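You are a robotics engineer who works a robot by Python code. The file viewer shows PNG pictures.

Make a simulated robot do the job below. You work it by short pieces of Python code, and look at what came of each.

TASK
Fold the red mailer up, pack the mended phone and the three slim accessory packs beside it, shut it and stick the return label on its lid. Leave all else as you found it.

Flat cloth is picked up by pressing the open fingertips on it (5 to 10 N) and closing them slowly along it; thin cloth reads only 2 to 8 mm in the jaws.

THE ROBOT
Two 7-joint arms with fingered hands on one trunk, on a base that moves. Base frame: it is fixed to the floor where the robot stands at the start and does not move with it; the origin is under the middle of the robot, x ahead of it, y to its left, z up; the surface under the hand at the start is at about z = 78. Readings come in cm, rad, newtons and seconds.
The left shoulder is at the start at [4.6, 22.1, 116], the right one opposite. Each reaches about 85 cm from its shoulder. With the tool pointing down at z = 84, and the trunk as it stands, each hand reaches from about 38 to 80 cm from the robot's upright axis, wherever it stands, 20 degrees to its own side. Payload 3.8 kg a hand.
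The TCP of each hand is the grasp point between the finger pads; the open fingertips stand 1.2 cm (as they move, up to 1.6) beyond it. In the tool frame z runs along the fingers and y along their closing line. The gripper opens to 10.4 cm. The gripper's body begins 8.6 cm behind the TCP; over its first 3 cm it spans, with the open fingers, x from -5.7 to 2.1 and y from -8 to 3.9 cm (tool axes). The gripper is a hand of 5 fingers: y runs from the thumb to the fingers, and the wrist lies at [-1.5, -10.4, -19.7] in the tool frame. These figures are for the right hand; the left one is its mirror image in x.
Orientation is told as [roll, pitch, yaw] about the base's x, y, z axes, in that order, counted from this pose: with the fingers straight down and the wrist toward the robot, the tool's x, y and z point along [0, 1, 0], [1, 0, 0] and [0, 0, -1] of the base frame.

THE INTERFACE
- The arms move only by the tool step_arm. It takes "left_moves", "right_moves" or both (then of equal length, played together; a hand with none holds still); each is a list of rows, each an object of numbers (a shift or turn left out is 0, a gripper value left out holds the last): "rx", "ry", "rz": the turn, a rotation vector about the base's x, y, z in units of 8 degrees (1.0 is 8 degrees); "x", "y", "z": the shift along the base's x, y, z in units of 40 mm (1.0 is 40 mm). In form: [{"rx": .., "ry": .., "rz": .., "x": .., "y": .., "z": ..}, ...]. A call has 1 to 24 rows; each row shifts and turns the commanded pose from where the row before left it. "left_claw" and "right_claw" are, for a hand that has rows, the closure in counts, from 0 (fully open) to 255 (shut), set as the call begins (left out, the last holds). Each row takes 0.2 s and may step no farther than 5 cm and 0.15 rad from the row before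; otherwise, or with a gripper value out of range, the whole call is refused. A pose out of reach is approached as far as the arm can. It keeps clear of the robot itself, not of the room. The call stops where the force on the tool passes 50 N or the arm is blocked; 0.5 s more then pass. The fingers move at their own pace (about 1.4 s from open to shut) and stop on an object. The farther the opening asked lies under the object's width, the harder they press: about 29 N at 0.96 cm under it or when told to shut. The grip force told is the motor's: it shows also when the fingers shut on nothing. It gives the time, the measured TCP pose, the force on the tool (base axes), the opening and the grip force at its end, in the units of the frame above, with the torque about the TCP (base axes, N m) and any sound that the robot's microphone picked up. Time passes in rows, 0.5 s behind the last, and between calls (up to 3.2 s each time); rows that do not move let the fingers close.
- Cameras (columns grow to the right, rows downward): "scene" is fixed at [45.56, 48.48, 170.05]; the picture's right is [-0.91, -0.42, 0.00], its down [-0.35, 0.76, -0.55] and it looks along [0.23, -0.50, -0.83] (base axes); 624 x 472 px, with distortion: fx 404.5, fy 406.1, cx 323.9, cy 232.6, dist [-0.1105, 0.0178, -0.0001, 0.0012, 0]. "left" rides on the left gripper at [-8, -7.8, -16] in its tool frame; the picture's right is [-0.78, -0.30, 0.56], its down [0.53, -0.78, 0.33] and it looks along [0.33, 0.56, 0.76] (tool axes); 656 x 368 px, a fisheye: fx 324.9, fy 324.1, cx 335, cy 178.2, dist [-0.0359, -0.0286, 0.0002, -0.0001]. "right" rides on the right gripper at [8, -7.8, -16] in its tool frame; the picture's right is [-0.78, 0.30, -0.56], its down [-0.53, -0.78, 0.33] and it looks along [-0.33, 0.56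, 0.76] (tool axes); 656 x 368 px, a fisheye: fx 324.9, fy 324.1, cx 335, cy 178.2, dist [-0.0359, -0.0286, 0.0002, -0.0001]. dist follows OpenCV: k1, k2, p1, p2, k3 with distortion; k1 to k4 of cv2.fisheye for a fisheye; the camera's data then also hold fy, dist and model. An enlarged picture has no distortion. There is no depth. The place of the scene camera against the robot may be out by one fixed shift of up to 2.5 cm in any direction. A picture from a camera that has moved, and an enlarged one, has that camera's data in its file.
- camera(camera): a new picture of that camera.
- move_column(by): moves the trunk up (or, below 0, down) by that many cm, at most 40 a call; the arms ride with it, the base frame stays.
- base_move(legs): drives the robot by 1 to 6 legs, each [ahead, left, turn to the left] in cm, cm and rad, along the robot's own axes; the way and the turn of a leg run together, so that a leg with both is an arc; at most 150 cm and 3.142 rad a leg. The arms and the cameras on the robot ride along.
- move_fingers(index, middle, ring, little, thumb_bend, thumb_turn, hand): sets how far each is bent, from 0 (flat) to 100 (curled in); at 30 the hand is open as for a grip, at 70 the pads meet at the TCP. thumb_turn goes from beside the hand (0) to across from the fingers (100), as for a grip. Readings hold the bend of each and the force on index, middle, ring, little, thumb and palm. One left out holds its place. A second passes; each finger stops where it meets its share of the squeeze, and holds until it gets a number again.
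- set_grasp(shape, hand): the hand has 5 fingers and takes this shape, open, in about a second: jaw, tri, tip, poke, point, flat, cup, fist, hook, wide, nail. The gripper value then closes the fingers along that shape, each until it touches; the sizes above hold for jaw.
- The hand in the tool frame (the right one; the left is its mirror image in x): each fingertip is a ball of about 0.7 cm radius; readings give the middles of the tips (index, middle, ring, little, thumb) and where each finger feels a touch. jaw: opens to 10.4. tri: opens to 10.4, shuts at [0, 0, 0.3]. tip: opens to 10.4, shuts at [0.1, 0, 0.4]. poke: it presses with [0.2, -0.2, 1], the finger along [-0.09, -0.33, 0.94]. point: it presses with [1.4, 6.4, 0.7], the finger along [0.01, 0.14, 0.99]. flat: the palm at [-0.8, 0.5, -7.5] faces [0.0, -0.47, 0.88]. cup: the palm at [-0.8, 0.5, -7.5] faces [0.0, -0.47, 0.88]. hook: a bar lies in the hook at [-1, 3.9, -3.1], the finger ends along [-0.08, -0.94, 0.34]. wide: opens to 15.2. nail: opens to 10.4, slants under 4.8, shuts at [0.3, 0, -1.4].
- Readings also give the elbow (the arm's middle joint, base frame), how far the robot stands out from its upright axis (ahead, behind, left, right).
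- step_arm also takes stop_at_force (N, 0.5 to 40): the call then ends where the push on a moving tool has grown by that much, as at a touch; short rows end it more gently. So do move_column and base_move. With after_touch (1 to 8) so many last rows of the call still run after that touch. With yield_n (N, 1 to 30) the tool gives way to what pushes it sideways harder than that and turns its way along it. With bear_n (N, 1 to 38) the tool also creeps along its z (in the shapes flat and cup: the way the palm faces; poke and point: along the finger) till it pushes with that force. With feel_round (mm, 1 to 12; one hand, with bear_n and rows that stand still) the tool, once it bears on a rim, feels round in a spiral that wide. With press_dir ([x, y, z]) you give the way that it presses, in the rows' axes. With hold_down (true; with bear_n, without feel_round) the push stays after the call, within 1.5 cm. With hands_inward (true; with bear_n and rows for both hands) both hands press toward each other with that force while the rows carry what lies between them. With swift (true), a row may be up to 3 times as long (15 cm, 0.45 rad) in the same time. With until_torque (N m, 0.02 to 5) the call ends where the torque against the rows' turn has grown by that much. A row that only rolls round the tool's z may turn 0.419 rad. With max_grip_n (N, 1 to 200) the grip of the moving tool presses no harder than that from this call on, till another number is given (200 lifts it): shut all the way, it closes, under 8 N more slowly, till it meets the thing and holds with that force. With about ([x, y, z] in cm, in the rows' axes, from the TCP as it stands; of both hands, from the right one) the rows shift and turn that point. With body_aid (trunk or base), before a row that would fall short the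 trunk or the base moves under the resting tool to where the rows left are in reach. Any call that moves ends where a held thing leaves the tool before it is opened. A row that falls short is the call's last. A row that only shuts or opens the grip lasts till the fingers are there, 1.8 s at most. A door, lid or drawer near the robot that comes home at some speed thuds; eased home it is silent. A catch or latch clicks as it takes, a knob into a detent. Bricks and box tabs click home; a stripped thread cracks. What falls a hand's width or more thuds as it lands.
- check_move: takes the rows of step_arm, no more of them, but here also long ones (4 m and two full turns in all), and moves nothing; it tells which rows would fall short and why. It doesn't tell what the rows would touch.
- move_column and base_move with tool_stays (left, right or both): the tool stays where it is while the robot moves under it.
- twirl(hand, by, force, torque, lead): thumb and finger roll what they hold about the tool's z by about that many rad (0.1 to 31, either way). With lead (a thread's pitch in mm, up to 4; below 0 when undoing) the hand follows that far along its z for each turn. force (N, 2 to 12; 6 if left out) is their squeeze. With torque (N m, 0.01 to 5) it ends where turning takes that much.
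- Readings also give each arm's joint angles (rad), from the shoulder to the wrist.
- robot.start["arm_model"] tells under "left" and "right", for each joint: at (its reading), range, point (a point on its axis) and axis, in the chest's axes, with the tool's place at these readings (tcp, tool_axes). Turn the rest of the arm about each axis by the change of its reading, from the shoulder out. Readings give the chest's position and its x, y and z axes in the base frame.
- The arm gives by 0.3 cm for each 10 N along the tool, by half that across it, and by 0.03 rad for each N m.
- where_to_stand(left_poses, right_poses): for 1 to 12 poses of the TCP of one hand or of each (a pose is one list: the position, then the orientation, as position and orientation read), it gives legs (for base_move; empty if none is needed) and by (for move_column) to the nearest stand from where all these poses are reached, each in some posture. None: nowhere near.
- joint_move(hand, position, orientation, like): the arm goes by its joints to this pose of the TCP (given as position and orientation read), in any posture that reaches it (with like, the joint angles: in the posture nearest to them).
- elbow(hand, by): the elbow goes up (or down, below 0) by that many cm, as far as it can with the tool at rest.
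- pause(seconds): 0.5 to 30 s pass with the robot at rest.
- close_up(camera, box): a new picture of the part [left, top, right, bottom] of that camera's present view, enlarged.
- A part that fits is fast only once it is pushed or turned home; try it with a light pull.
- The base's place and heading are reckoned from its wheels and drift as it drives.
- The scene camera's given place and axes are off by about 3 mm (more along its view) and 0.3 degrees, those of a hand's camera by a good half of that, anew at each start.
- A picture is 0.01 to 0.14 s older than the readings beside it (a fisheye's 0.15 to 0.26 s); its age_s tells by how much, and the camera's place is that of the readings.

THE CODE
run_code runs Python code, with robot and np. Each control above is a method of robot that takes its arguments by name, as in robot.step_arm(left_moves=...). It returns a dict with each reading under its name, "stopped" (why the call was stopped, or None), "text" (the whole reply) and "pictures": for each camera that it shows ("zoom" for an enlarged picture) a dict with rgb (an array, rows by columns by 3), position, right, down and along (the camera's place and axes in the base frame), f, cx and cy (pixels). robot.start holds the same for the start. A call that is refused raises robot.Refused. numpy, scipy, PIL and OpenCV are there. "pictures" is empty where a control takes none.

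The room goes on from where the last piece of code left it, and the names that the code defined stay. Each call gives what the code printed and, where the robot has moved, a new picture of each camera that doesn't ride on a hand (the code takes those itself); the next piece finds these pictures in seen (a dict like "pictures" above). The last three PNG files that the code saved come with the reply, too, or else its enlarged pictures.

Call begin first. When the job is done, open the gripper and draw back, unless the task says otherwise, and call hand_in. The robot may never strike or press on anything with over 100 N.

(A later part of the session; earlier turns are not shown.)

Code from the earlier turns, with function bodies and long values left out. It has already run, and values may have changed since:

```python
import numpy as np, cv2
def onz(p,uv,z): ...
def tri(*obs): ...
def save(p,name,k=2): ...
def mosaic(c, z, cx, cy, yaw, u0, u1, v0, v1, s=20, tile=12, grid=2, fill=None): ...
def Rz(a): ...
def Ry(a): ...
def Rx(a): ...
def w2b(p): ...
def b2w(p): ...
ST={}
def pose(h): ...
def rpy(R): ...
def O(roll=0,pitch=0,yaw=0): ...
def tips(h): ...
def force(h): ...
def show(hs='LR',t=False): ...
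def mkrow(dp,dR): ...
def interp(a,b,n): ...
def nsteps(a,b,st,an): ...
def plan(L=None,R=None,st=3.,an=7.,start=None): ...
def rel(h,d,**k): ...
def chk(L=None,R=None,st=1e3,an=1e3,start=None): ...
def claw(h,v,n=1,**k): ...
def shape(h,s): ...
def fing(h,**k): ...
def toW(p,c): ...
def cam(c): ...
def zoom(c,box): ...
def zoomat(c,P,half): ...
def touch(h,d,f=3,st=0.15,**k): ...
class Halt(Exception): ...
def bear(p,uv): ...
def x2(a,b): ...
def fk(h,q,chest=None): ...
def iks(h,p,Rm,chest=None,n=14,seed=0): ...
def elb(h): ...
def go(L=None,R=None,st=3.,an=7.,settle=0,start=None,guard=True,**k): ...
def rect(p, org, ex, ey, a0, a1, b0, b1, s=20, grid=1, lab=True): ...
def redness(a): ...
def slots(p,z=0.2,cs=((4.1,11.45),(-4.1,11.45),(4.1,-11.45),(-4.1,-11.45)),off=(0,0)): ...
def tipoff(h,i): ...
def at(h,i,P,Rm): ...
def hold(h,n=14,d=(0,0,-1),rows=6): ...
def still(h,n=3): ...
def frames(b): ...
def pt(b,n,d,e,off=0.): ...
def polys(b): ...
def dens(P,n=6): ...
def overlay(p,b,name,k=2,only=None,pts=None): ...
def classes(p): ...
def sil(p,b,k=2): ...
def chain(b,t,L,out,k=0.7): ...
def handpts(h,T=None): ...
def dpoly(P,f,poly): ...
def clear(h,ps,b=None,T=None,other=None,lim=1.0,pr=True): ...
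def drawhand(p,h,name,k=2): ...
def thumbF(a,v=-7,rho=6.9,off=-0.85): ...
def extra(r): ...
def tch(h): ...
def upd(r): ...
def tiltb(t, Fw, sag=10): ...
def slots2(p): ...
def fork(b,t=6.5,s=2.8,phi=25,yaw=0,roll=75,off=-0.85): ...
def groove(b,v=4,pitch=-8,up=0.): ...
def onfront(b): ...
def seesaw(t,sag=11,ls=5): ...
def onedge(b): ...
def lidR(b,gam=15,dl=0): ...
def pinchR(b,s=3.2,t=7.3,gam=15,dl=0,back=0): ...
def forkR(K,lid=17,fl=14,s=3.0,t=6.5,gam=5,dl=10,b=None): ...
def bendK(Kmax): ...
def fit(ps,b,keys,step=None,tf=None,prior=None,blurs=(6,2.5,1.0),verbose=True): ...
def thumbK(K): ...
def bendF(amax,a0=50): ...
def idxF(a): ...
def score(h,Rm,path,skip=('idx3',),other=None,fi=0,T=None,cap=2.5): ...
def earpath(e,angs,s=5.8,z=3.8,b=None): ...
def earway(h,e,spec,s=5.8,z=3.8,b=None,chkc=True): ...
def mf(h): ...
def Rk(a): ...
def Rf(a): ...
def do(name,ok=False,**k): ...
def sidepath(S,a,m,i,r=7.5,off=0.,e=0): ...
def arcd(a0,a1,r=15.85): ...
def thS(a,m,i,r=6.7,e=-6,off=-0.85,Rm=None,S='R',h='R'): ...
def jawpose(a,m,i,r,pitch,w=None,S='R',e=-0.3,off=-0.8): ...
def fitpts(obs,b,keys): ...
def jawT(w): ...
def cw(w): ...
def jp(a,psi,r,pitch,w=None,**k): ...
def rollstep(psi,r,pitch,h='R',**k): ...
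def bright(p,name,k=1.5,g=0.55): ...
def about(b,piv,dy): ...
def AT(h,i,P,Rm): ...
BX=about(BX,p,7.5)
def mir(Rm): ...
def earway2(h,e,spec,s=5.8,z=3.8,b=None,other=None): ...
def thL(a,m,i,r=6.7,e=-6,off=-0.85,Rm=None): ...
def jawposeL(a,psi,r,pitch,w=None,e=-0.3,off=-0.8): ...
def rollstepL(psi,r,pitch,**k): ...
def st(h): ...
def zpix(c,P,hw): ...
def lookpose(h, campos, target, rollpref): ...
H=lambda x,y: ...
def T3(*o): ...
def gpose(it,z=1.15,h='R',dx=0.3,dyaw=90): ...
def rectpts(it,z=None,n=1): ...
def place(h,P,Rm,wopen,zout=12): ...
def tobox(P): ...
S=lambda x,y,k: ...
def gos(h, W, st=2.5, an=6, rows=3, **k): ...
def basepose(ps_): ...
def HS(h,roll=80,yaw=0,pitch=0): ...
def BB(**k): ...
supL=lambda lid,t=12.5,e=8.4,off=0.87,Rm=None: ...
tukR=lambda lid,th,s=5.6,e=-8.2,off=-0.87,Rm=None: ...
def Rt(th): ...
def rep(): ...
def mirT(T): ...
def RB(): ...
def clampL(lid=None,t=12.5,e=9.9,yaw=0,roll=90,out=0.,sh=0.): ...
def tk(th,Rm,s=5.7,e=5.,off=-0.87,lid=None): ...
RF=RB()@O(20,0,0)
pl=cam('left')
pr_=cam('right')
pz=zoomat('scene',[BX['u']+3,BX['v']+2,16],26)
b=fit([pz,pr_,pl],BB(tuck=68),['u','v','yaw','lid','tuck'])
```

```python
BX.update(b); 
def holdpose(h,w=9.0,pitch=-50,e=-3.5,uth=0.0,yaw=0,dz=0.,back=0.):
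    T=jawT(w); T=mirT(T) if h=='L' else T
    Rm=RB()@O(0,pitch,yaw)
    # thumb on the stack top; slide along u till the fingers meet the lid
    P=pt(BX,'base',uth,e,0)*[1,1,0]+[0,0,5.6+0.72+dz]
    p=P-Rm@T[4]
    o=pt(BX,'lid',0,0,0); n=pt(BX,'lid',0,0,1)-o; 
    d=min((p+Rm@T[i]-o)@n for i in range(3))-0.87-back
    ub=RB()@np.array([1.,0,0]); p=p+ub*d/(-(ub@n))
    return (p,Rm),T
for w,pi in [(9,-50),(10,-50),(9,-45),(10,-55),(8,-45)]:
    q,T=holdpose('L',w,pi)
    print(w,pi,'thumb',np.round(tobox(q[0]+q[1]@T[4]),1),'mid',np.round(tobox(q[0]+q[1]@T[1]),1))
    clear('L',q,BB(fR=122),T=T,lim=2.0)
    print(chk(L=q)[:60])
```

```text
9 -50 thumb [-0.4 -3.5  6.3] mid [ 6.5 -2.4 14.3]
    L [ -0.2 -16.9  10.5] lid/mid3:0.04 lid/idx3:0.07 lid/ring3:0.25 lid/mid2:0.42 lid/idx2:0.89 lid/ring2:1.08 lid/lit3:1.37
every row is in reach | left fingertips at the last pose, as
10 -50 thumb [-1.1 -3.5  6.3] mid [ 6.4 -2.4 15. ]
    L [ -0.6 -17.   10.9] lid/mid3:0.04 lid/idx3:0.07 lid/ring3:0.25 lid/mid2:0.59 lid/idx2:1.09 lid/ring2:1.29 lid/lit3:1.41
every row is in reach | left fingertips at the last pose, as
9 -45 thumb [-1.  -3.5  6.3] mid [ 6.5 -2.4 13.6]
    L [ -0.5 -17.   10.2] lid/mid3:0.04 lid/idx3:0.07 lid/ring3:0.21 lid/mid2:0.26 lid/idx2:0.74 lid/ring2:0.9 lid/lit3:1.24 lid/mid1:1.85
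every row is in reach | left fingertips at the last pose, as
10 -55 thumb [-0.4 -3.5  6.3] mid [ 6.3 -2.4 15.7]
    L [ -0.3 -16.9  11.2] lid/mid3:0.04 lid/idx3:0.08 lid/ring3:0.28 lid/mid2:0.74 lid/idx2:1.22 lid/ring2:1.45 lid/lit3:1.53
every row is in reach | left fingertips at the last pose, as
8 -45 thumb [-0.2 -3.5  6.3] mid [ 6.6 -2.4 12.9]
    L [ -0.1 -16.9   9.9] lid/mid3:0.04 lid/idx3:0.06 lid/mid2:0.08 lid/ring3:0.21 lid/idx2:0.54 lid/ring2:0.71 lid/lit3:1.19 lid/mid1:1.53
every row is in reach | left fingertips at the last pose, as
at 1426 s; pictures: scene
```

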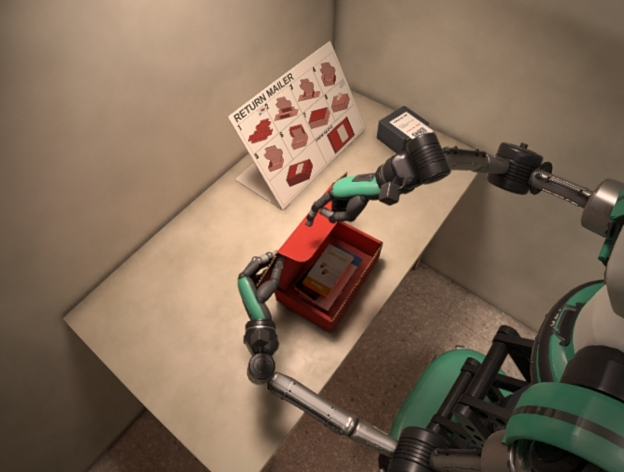

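```python
def Rfl(h,f): 
    k=min(f,125)/125
    return HS(h,76,4-24*k)
def flp(h,f,d=5.5,t=9.8,off=-0.87,Rm=None,**kw):
    n='f'+h
    return AT(h,0,pt(BB(**{n:f},**kw),n,d,t,off),Rfl(h,f) if Rm is None else Rm)
p0=pose('R'); w1=(p0[0]+[0,-10,2],p0[1]); q=flp('R',0,off=-2.5); w2=(q[0]+[0,-6,12],q[1]); w3=(q[0]+[0,-6,0],q[1])
for a,c in [(p0,w1),(w1,w2),(w2,w3),(w3,q)]:
    for x in interp(a,c,3): clear('R',x,BX,other=pose('L'),lim=1.5)
qh,Th=holdpose('L',9.5,-52)
for f in (0,30,60,90,110,125): clear('R',flp('R',f),BB(fR=f),other=qh,lim=1.5)
print(chk(R=[w1,w2,w3,q]+[flp('R',f) for f in (0,30,60,90,125)])[:100])
```

```text
R [ -7.2 -14.5  29.5] 
    R [ -7.2 -17.9  30.2] 
    R [ -7.2 -21.2  30.8] 
    R [ -4.1 -26.4  29.9] 
    R [ -1.  -31.6  28.9] 
    R [  2.1 -36.8  28. ] 
    R [  2.1 -36.8  24. ] 
    R [  2.1 -36.8  20. ] 
    R [  2.1 -36.8  16. ] 
    R [  2.1 -34.8  16. ] 
    R [  2.1 -32.8  16. ] 
    R [  2.1 -30.8  16. ] 
    R [  0.5 -30.9  15.8] fR/idx3:0.04 fR/idx2:0.63
    R [ -2.5 -30.3  15.5] fR/idx3:0.04 fR/idx2:1.2
    R [ -5.  -28.3  15.3] fR/idx3:0.04
    R [ -6.4 -25.2  15.2] fR/idx3:0.04
    R [ -6.6 -22.9  15.2] fR/idx3:0.04
    R [ -6.2 -21.2  15.2] fR/idx3:0.04 other_cam/cuff:0.65
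every row is in reach | right fingertips at the last pose, as now bent (base frame): [[65.2, -3.6, 9
at 1426 s; pictures: scene
```

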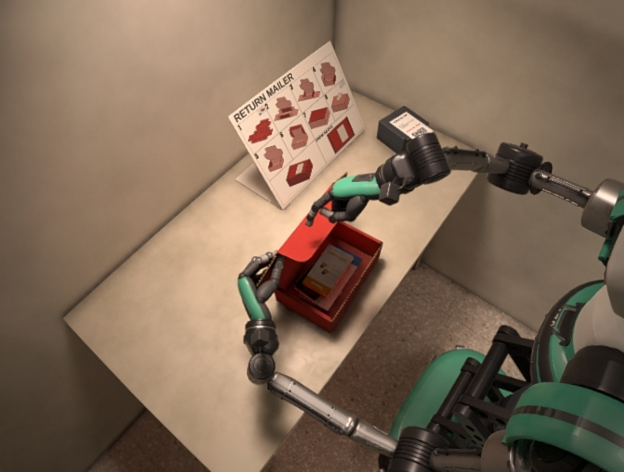

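```python
def Rfl(h,f): 
    k=min(f,125)/125
    return HS(h,76,4-10*k)
for f in (110,128): clear('R',flp('R',f),BB(fR=f),other=qh,lim=4)
gos('R',[w1,w2]); shape('R','point'); gos('R',[w3]); print(ST['right_fingertips'], b2w(ST['right_elbow']).round(1))
claw('L',cw(2),n=3); claw('L',cw(5),n=3); st('L')
pL=pose('L'); out1=(pL[0]+RB()@np.array([0,4.5,0]),pL[1])
go(L=out1,st=1.0); 
pl=cam('left'); pr_=cam('right'); pz=zoomat('scene',[BX['u']+3,BX['v'],12],26)
b=fit([pz,pr_,pl],BX,['u','v','yaw','lid','tuck'])
overlay(pl,b,'l.png',k=2); overlay(pr_,b,'r.png',k=2); overlay(pz,b,'ov.png',k=1)
```

```text
R [ -6.6 -24.1  15.2] fR/idx3:0.04 fR/idx2:1.6 other_idx1/idx3:3.38 other_idx2/idx3:3.62 other_palm/idx3:3.65
    R [ -6.1 -22.3  15.3] fR/idx3:0.04 fR/idx2:1.28 other_idx1/idx3:1.89 other_idx2/idx3:2.07 other_palm/idx3:2.65 other_mid1/idx3:3.39 other_idx3/idx3:3.5 fR/idx1:3.54 other_mid2/idx3:3.56
[[1.41, 6.23, -0.02], [-1.03, -0.8, -5.64], [-2.52, -1.03, -6.36], [-3.71, -1.07, -6.76], [1.68, 3.11, -2.69]] [-38.2 -53.5  18.4]
[ 2.21 -3.05 20.18] w 5.1 [-0.4  0.1  0.1] [0.1, 0.0, 0.0, 0.0, 0.1, 0.0]
fit 206.5 {'u': -3.55, 'v': -13.76, 'yaw': 5.69, 'lid': 6.87, 'tuck': 69.71}
at 1440 s; pictures: scene, l.png, r.png, ov.png
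```

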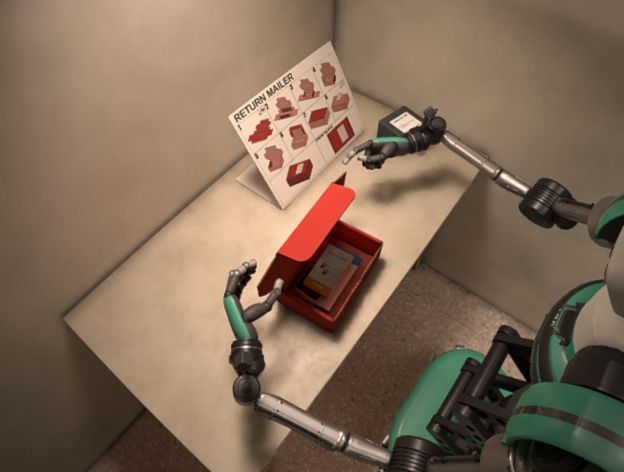

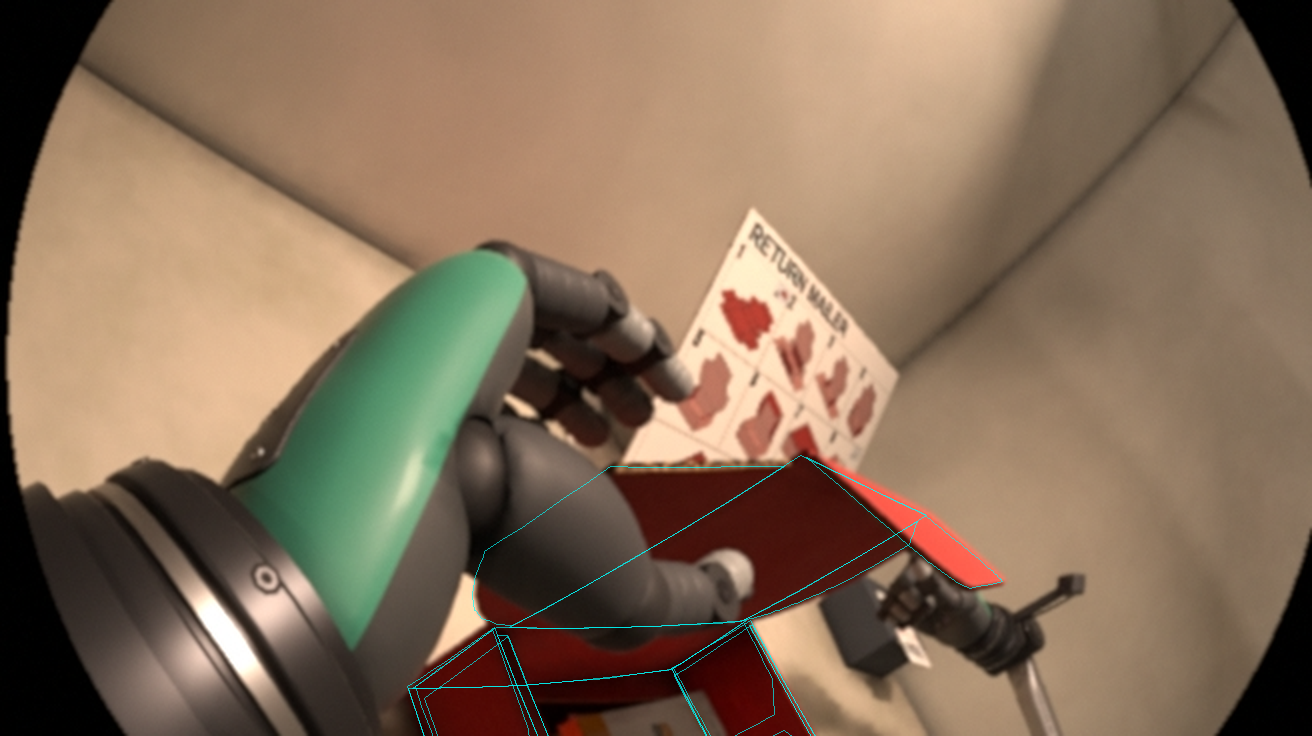

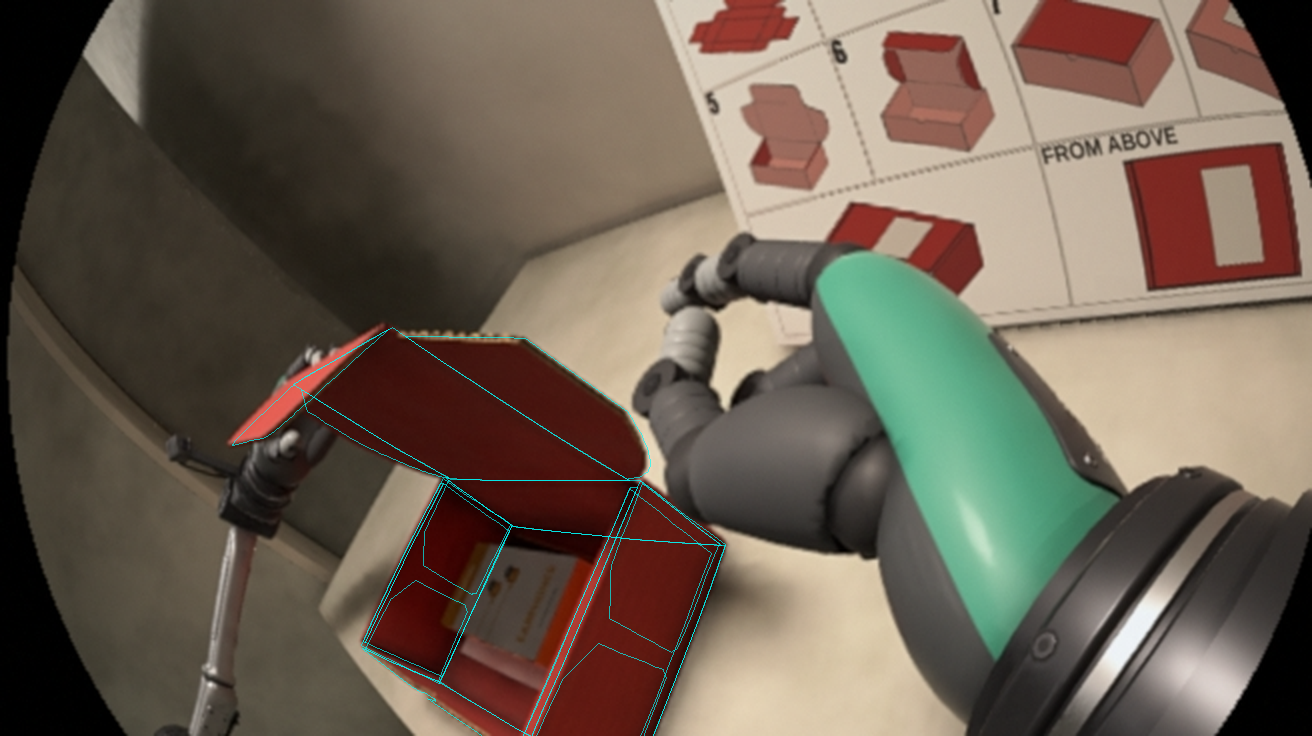

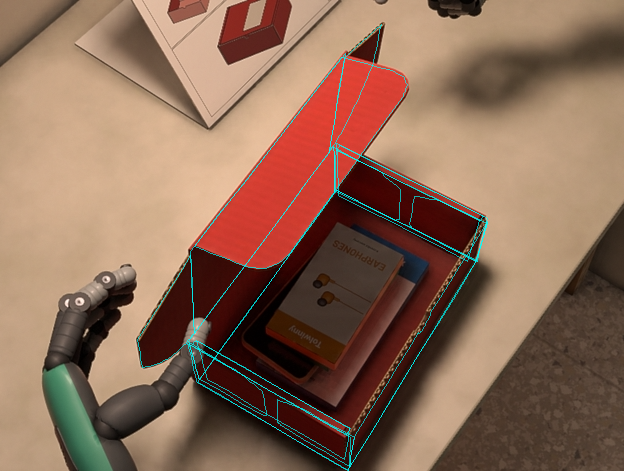

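```python
BX.update(b)
fing('R',thumb_bend=100); print(ST['right_fingertips'])
qh,Th=holdpose('L',9.5,-52)
ub=RB()@np.array([1.,0,0]); vb=RB()@np.array([0,1.,0]); ez=np.array([0,0,1.])
p0=pose('L')
a1=(p0[0]+[0,0,10],p0[1]); a2=(a1[0]-ub*10+vb*0,a1[1]); a3=(qh[0]-ub*12+ez*9+vb*6,qh[1]); a4=(qh[0]-ub*10+ez*4,qh[1]); a5=(qh[0]-ub*1.5+ez*1.8,qh[1])
for a,c,T in [(p0,a1,None),(a1,a2,None),(a2,a3,None),(a3,a4,Th),(a4,a5,Th)]:
    for x in interp(a,c,4): clear('L',x,BX,T=T,lim=1.8)
print(chk(L=[a1,a2,a3,a4,a5,qh])[:300])
```

```text
[[1.41, 6.23, -0.02], [-1.03, -0.8, -5.64], [-2.52, -1.03, -6.36], [-3.71, -1.07, -6.76], [1.79, 3.47, -3.18]]
    L [ 1.9  1.5 22.7] 
    L [ 1.9  1.5 25.2] 
    L [ 1.9  1.5 27.7] 
    L [ 1.9  1.5 30.2] 
    L [-0.6  1.3 30.2] 
    L [-3.   1.  30.2] 
    L [-5.5  0.8 30.2] 
    L [-8.   0.5 30.2] 
    L [-9.3 -2.6 27.6] 
    L [-10.5  -5.8  25. ] 
    L [-11.7  -9.   22.4] 
    L [-13.  -12.2  19.9] 
    L [-12.3 -13.6  18.6] 
    L [-11.7 -15.1  17.4] 
    L [-11.  -16.5  16.1] 
    L [-10.4 -18.   14.9] 
    L [ -8.3 -17.8  14.3] F/th3:1.19
    L [ -6.2 -17.5  13.8] F/th3:1.54
    L [ -4.  -17.3  13.2] 
    L [ -1.9 -17.1  12.7] lid/mid3:1.37 lid/idx3:1.4 lid/ring3:1.59
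every row is in reach | left fingertips at the last pose, as now bent (base frame): [[68.6, 0.4, 91.1], [68.9, 2.1, 91.2], [68.8, 3.8, 91.4], [68.1, 5.3, 92.3], [64.5, 1.5, 86.0]]
at 1441 s; pictures: scene
```

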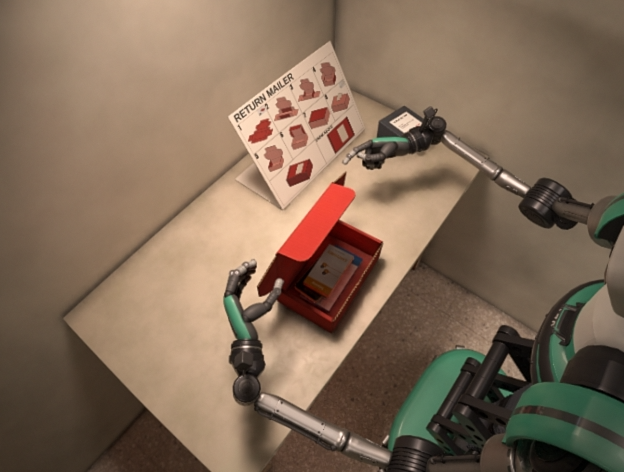

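```python
a4=(qh[0]-ub*9+ez*4.5,qh[1])
gos('L',[a1,a2,a3]); print(b2w(ST['left_elbow']).round(1),ST['left_joint angles'])
claw('L',cw(9.5),n=4); gos('L',[a4]); go(L=a5,st=1.2); still('L',2); st('L'); print(b2w(ST['left_elbow']).round(1),ST['left_joint angles'],ST['left_fingertips'])
pl=cam('left'); pr_=cam('right'); pz=zoomat('scene',[BX['u']+3,BX['v'],12],26)
overlay(pl,BX,'l.png',k=2); overlay(pr_,BX,'r.png',k=2); overlay(pz,BX,'ov.png',k=1)
```

```text
[-55.    8.4   8.9] [0.044, 0.229, -0.735, 2.351, -1.051, -1.054, 0.906]
[ -1.98 -17.15  12.65] w 9.4 [0.2 0.  0.7] [0.0, 0.0, 0.0, 0.0, 0.0, 0.1]
[-44.    7.9  11. ] [0.454, 0.215, -0.881, 1.789, -1.016, -1.07, 1.279] [[-0.6, 5.45, 0.48], [1.12, 5.56, 0.41], [2.74, 5.6, 0.04], [4.32, 5.37, -1.83], [-0.01, -5.58, 0.21]]
at 1457 s; pictures: scene, l.png, r.png, ov.png
```

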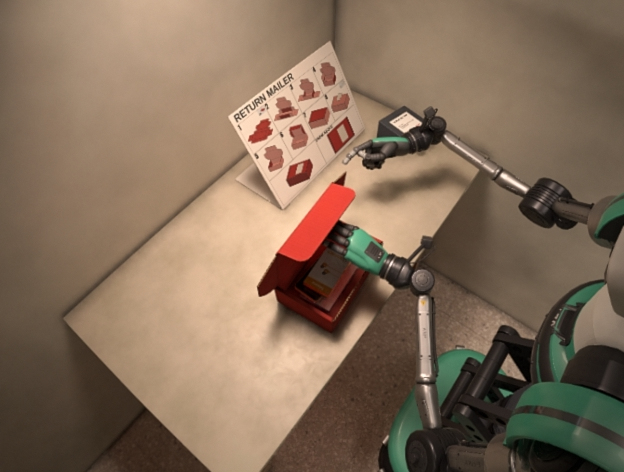

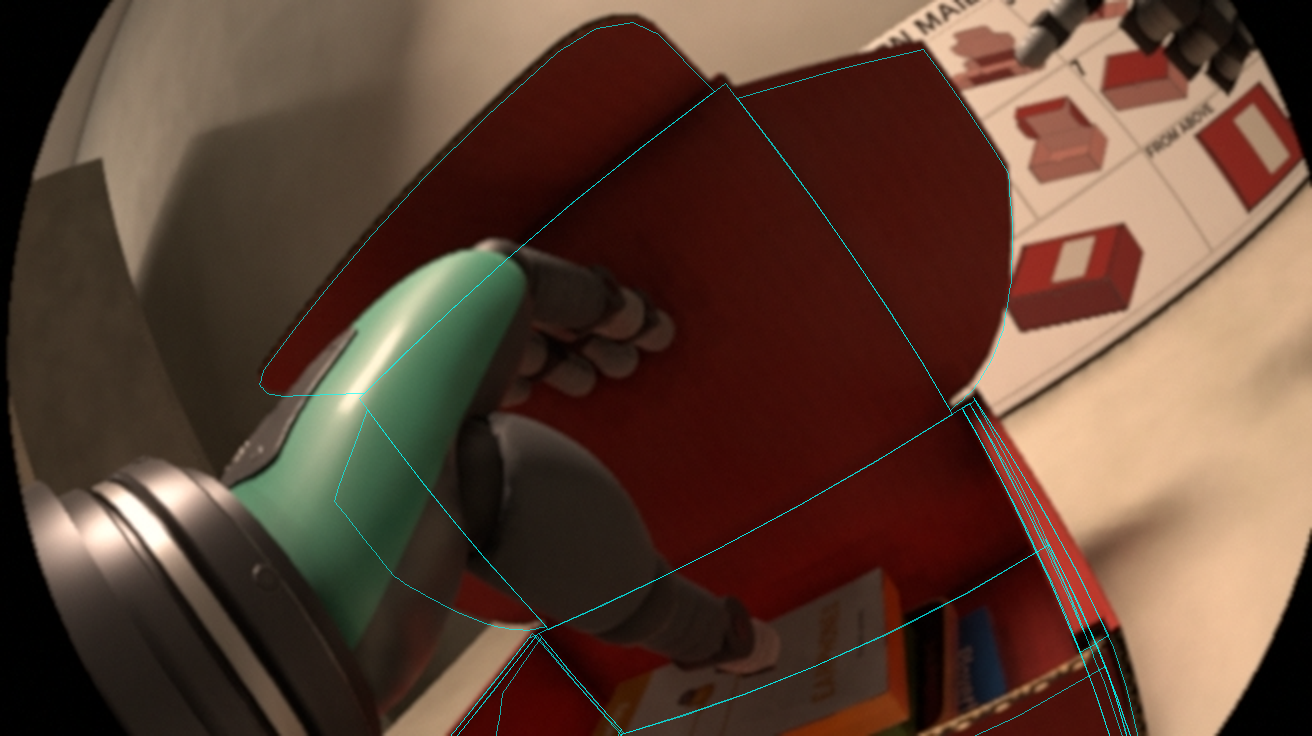

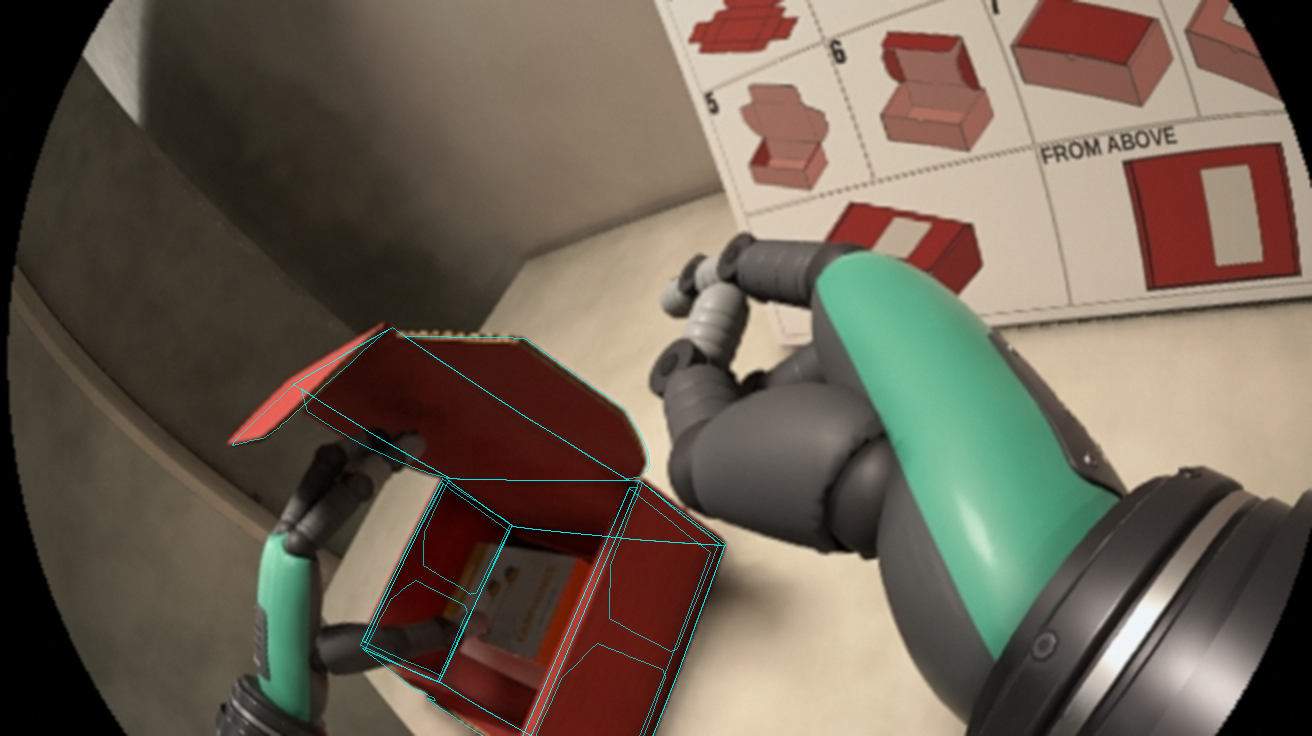

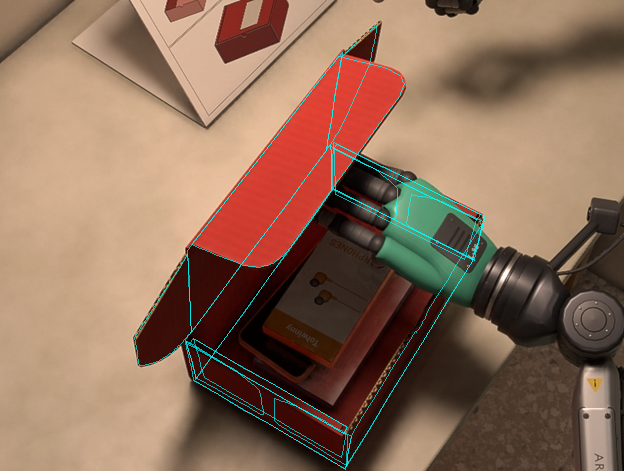

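```python
go(L=(qh[0]+ub*0.25+ez*0.8,qh[1]),st=0.6); still('L',2); st('L')
touch('L',[0,0,-1.8],f=3,st=0.15); st('L'); print(np.round(tobox(tips('L')[4]),2))
hold('L',9,rows=8); st('L'); print(np.round([tobox(x) for x in tips('L')],2).tolist())
q=flp('R',0,off=-2.3); go(R=q,st=1.2); rep()
pl=cam('left'); pr_=cam('right'); pz=zoomat('scene',[BX['u']+3,BX['v'],12],26)
b=fit([pz,pr_,pl],BX,['u','v','yaw','lid','tuck','fR'])
overlay(pl,b,'l.png',k=2); overlay(pr_,b,'r.png',k=2); overlay(pz,b,'ov.png',k=1)
```

```text
[ -0.1  -16.97  11.72] w 9.4 [-0.3  0.   0.8] [0.7, 0.0, 0.0, 0.1, 0.0, 0.1]
[step_arm] stopped in row 10 (left hand): touch
  off L [-0.15  0.1   0.63] 0.1 deg
[ -0.26 -16.87  10.55] w 9.64 [-0.4 -0.1  1.9] [0.4, 0.3, 0.0, 0.0, 2.3, 0.0]
[-0.03 -3.46  6.1 ]
[ -0.35 -16.81  10.11] w 9.19 [-1.6 -0.   6.3] [0.0, 0.0, 0.0, 0.0, 5.9, 0.0]
[[6.56, -3.99, 13.98], [6.62, -2.22, 14.24], [6.35, -0.6, 14.5], [4.74, 0.99, 15.46], [0.26, -3.48, 6.05]]
L [-2.4  0.3  7.1] 0.0 [-0.55, 5.32, 0.36] R [-0.3 -0.1  0.7] 0.1 [1.41, 6.23, -0.02]
fit 157.2 {'u': -3.56, 'v': -13.91, 'yaw': 6.0, 'lid': 5.72, 'tuck': 69.5, 'fR': 3.13}
at 1466 s; pictures: scene, l.png, r.png, ov.png
```

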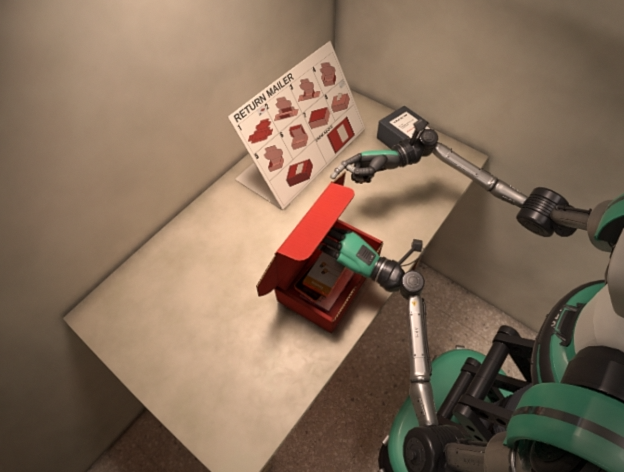

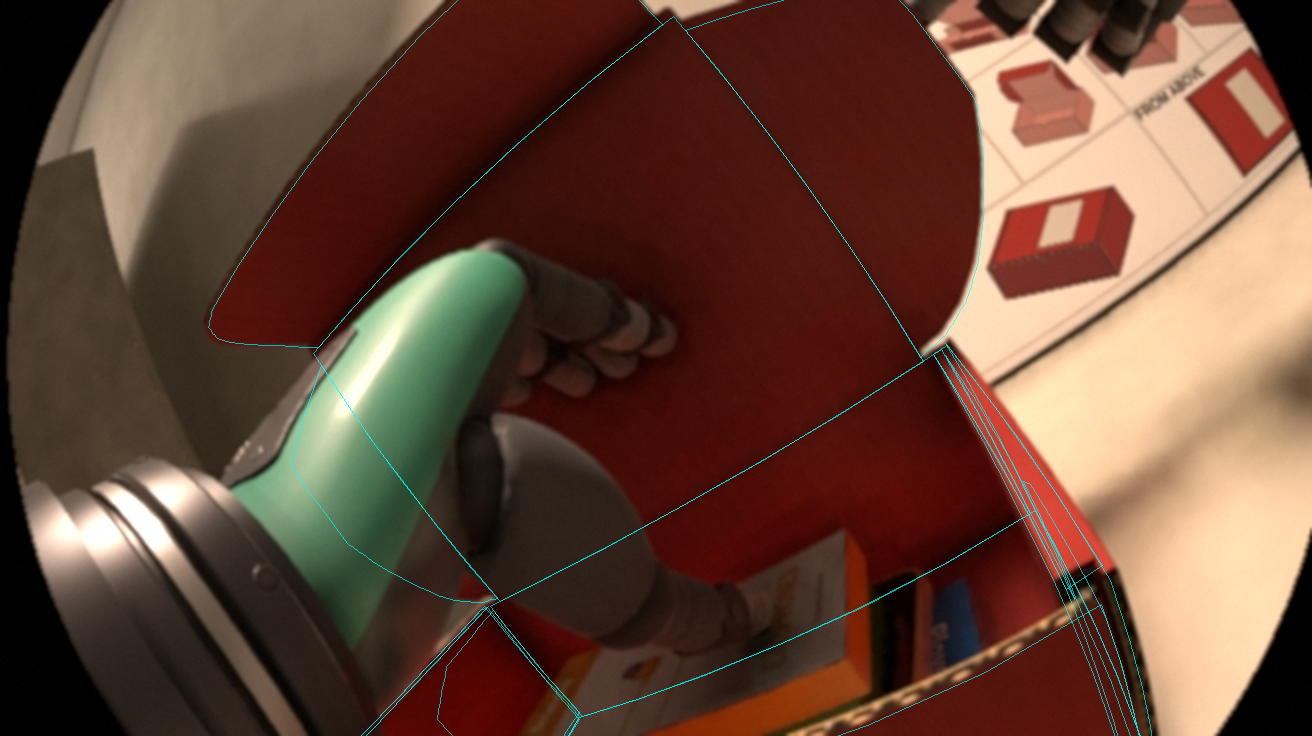

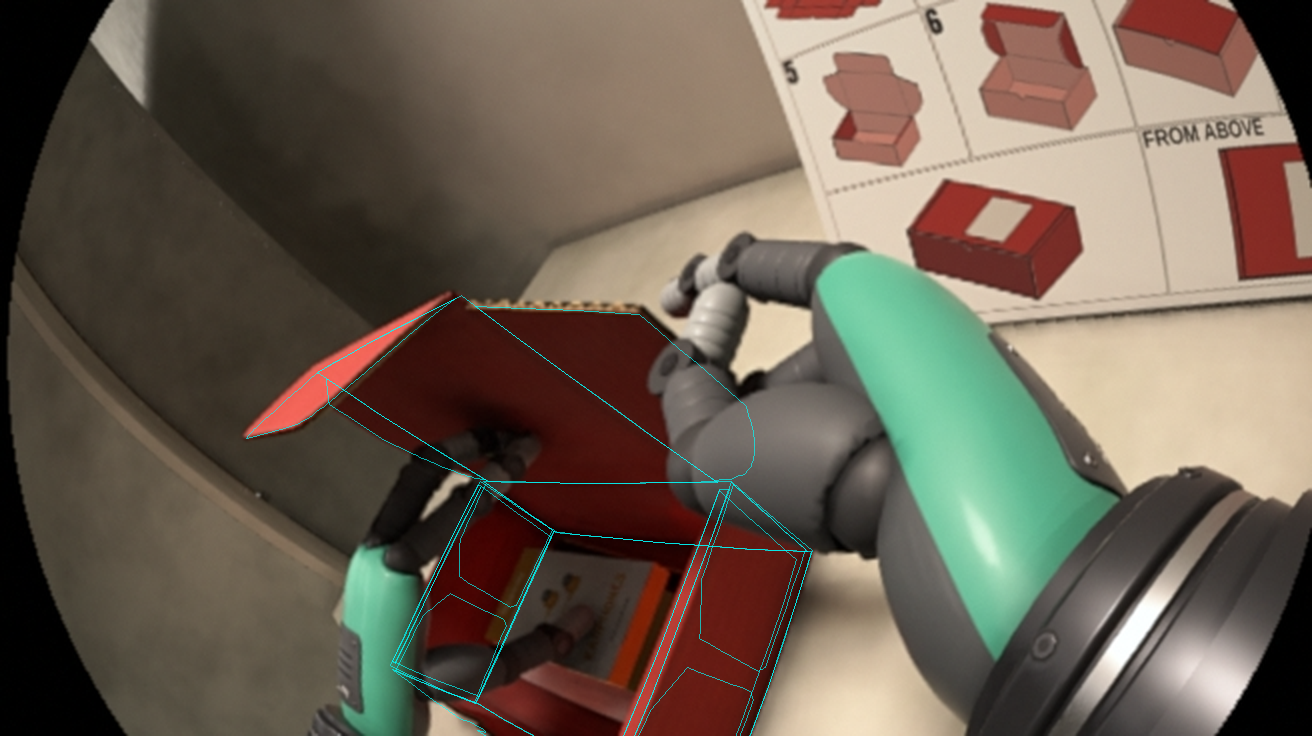

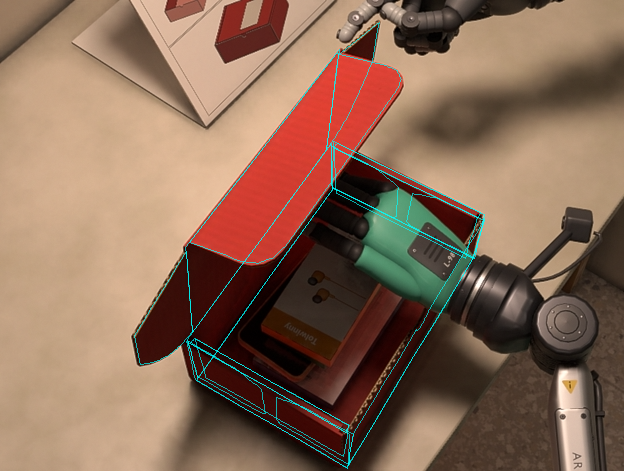

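```python
b['fR']=0; b['lid']=7.0; BX.update(b)
for f in (5,17,29,41,53,65):
    go(R=flp('R',f,d=5.4),st=0.35,settle=1); print(f,end=' '); rep()
pl=cam('left'); pr_=cam('right'); pz=zoomat('scene',[BX['u']+3,BX['v'],12],26)
b=fit([pz,pr_,pl],BB(fR=55),['u','v','yaw','lid','fR'])
overlay(pl,b,'l.png',k=2); overlay(pr_,b,'r.png',k=2); overlay(pz,b,'ov.png',k=1)
```

```text
5 L [-3.1  0.1  7.9] 0.5 [-0.55, 5.32, 0.36] R [ 0.1 -0.4  0.8] 0.5 [1.41, 6.23, -0.02]
17 L [-4.3  1.1  7.4] 2.0 [-0.56, 5.44, 0.38] R [ 0.4 -0.5 -1. ] 1.5 [1.41, 6.59, -0.18]
29 L [-4.4  0.7  9.3] 3.2 [-0.6, 5.67, 0.4] R [ 2.3 -2.1  2. ] 2.3 [1.36, 6.64, -0.08]
41 L [-4.7  0.1  8.6] 3.3 [-0.6, 5.35, 0.51] R [ 2.1 -0.4  0.1] 2.3 [1.36, 6.69, -0.06]
53 L [-5.   1.6  7.8] 4.4 [-0.67, 5.83, 0.12] R [ 2.2 -2.3  0.7] 2.3 [1.36, 6.69, -0.06]
65 L [-4.2  0.   9.7] 3.5 [-0.59, 5.49, 0.44] R [ 2.4 -0.8  0.2] 1.9 [1.36, 6.69, -0.06]
fit 106.0 {'u': -3.64, 'v': -13.85, 'yaw': 6.12, 'lid': 6.62, 'fR': 61.15}
at 1478 s; pictures: scene, l.png, r.png, ov.png
```

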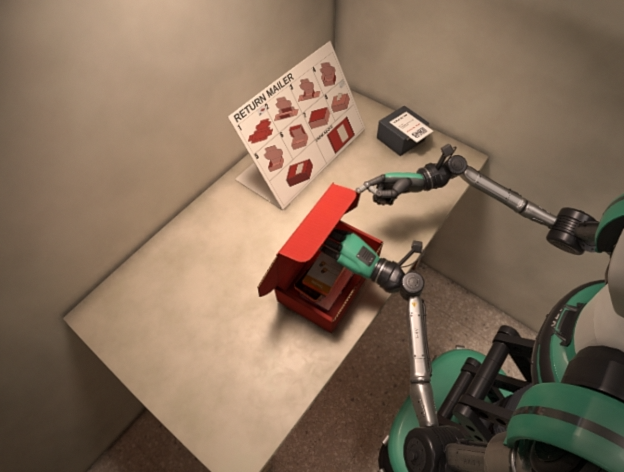

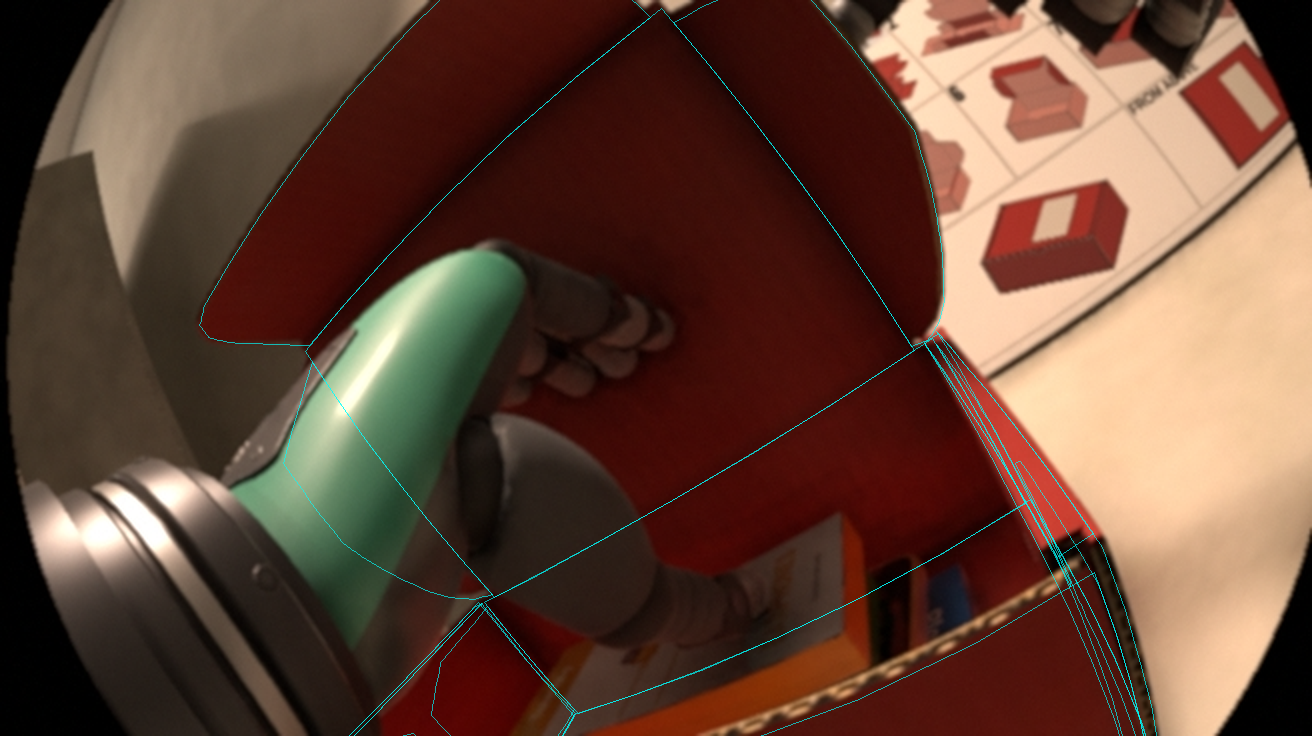

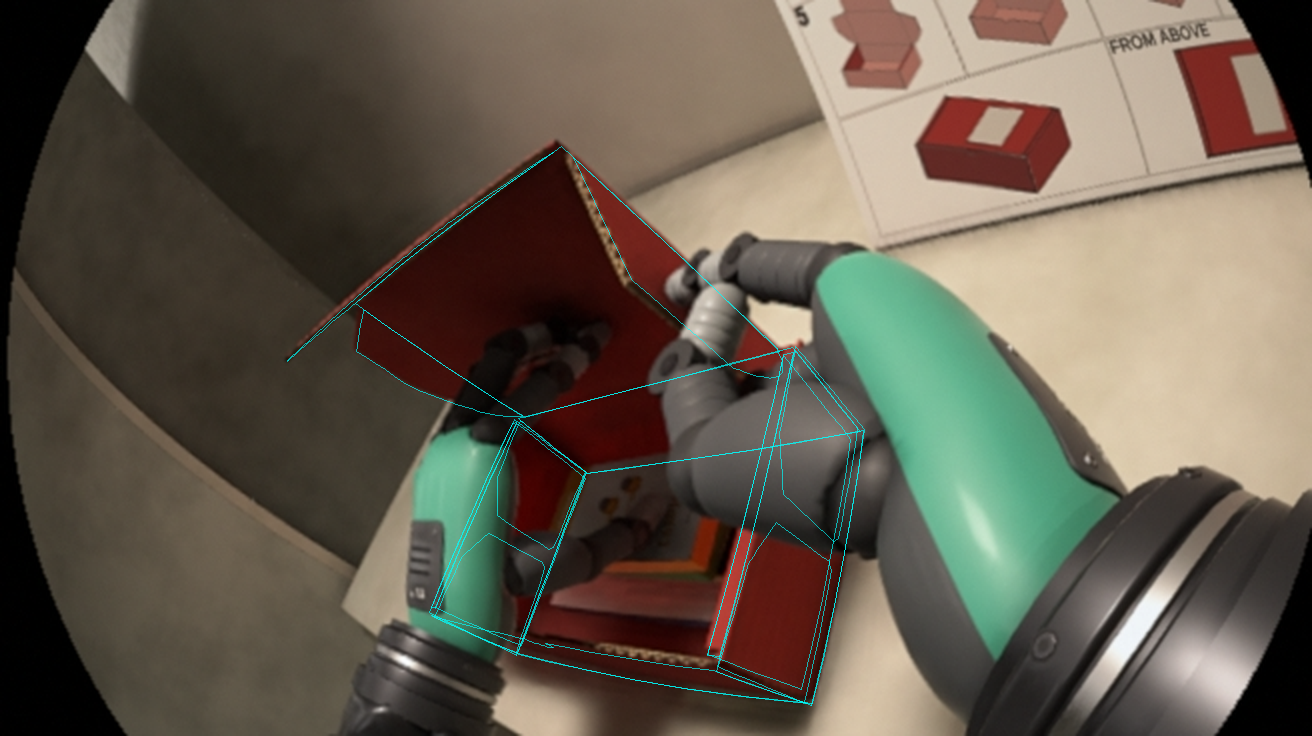

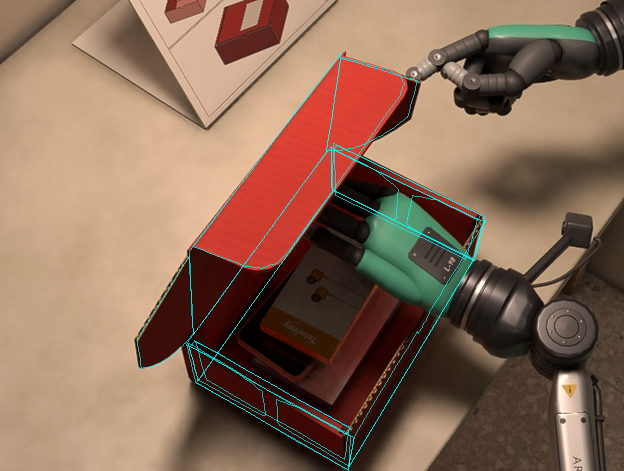

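```python
BX.update({k:b[k] for k in ('u','v','yaw','lid')})
for f in (77,89,101,113):
    go(R=flp('R',f,d=5.3),st=0.35,settle=1); print(f,end=' '); rep()
pl=cam('left'); pr_=cam('right'); pz=zoomat('scene',[BX['u']+3,BX['v'],12],26)
b=fit([pz,pr_,pl],BB(fR=110),['lid','fR'])
overlay(pl,b,'l.png',k=2)
print('tip in box',np.round(tobox(tips('R')[0]),2))
for f in (100,88,76,64):
    go(R=flp('R',f,d=5.3),st=0.45,settle=2); print(f,end=' '); rep()
pl=cam('left'); pr_=cam('right'); pz=zoomat('scene',[BX['u']+3,BX['v'],12],26)
b=fit([pz,pr_,pl],BB(fR=82),['u','v','yaw','lid','fR'])
overlay(pl,b,'l2.png',k=2); overlay(pr_,b,'r.png',k=2)
```

```text
77 L [-4.2 -0.2  8.3] 2.6 [-0.63, 5.97, 0.21] R [ 1.1 -0.9  0.5] 1.7 [1.39, 6.6, -0.08]
89 L [-3.4  0.7  8.2] 1.8 [-0.57, 5.94, 0.2] R [ 0.7 -1.3  1.2] 1.6 [1.32, 6.52, -0.09]
101 L [-1.7 -0.8  9.5] 1.6 [-0.68, 5.9, 0.3] R [ 1.4 -2.2 -0.3] 1.4 [1.32, 6.52, -0.09]
113 L [-2.7  0.4  8.1] 0.9 [-0.52, 5.9, 0.18] R [-0.3 -1.7  0.1] 1.8 [1.37, 6.39, -0.01]
fit 91.6 {'lid': 4.01, 'fR': 109.89}
tip in box [ 1.79 -9.63 17.17]
100 L [0.2 0.5 9. ] 0.0 [-0.62, 5.47, 0.44] R [ 0.3  0.3 -0.4] 0.9 [1.44, 6.34, -0.05]
88 L [-0.3 -0.3  9.1] 0.0 [-0.62, 5.47, 0.44] R [ 0.8 -0.2  0.2] 0.3 [1.44, 6.34, -0.05]
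76 L [-0.4 -0.2  9.2] 0.1 [-0.62, 5.47, 0.44] R [-0.7  0.5  0.3] 0.0 [1.44, 6.34, -0.05]
64 L [-1.5  0.3  9.4] 0.1 [-0.62, 5.47, 0.44] R [-0.3  0.1  0.2] 0.0 [1.44, 6.34, -0.05]
fit 111.3 {'u': -3.59, 'v': -13.92, 'yaw': 6.2, 'lid': 5.0, 'fR': 81.74}
at 1495 s; pictures: scene, l.png, l2.png, r.png
```

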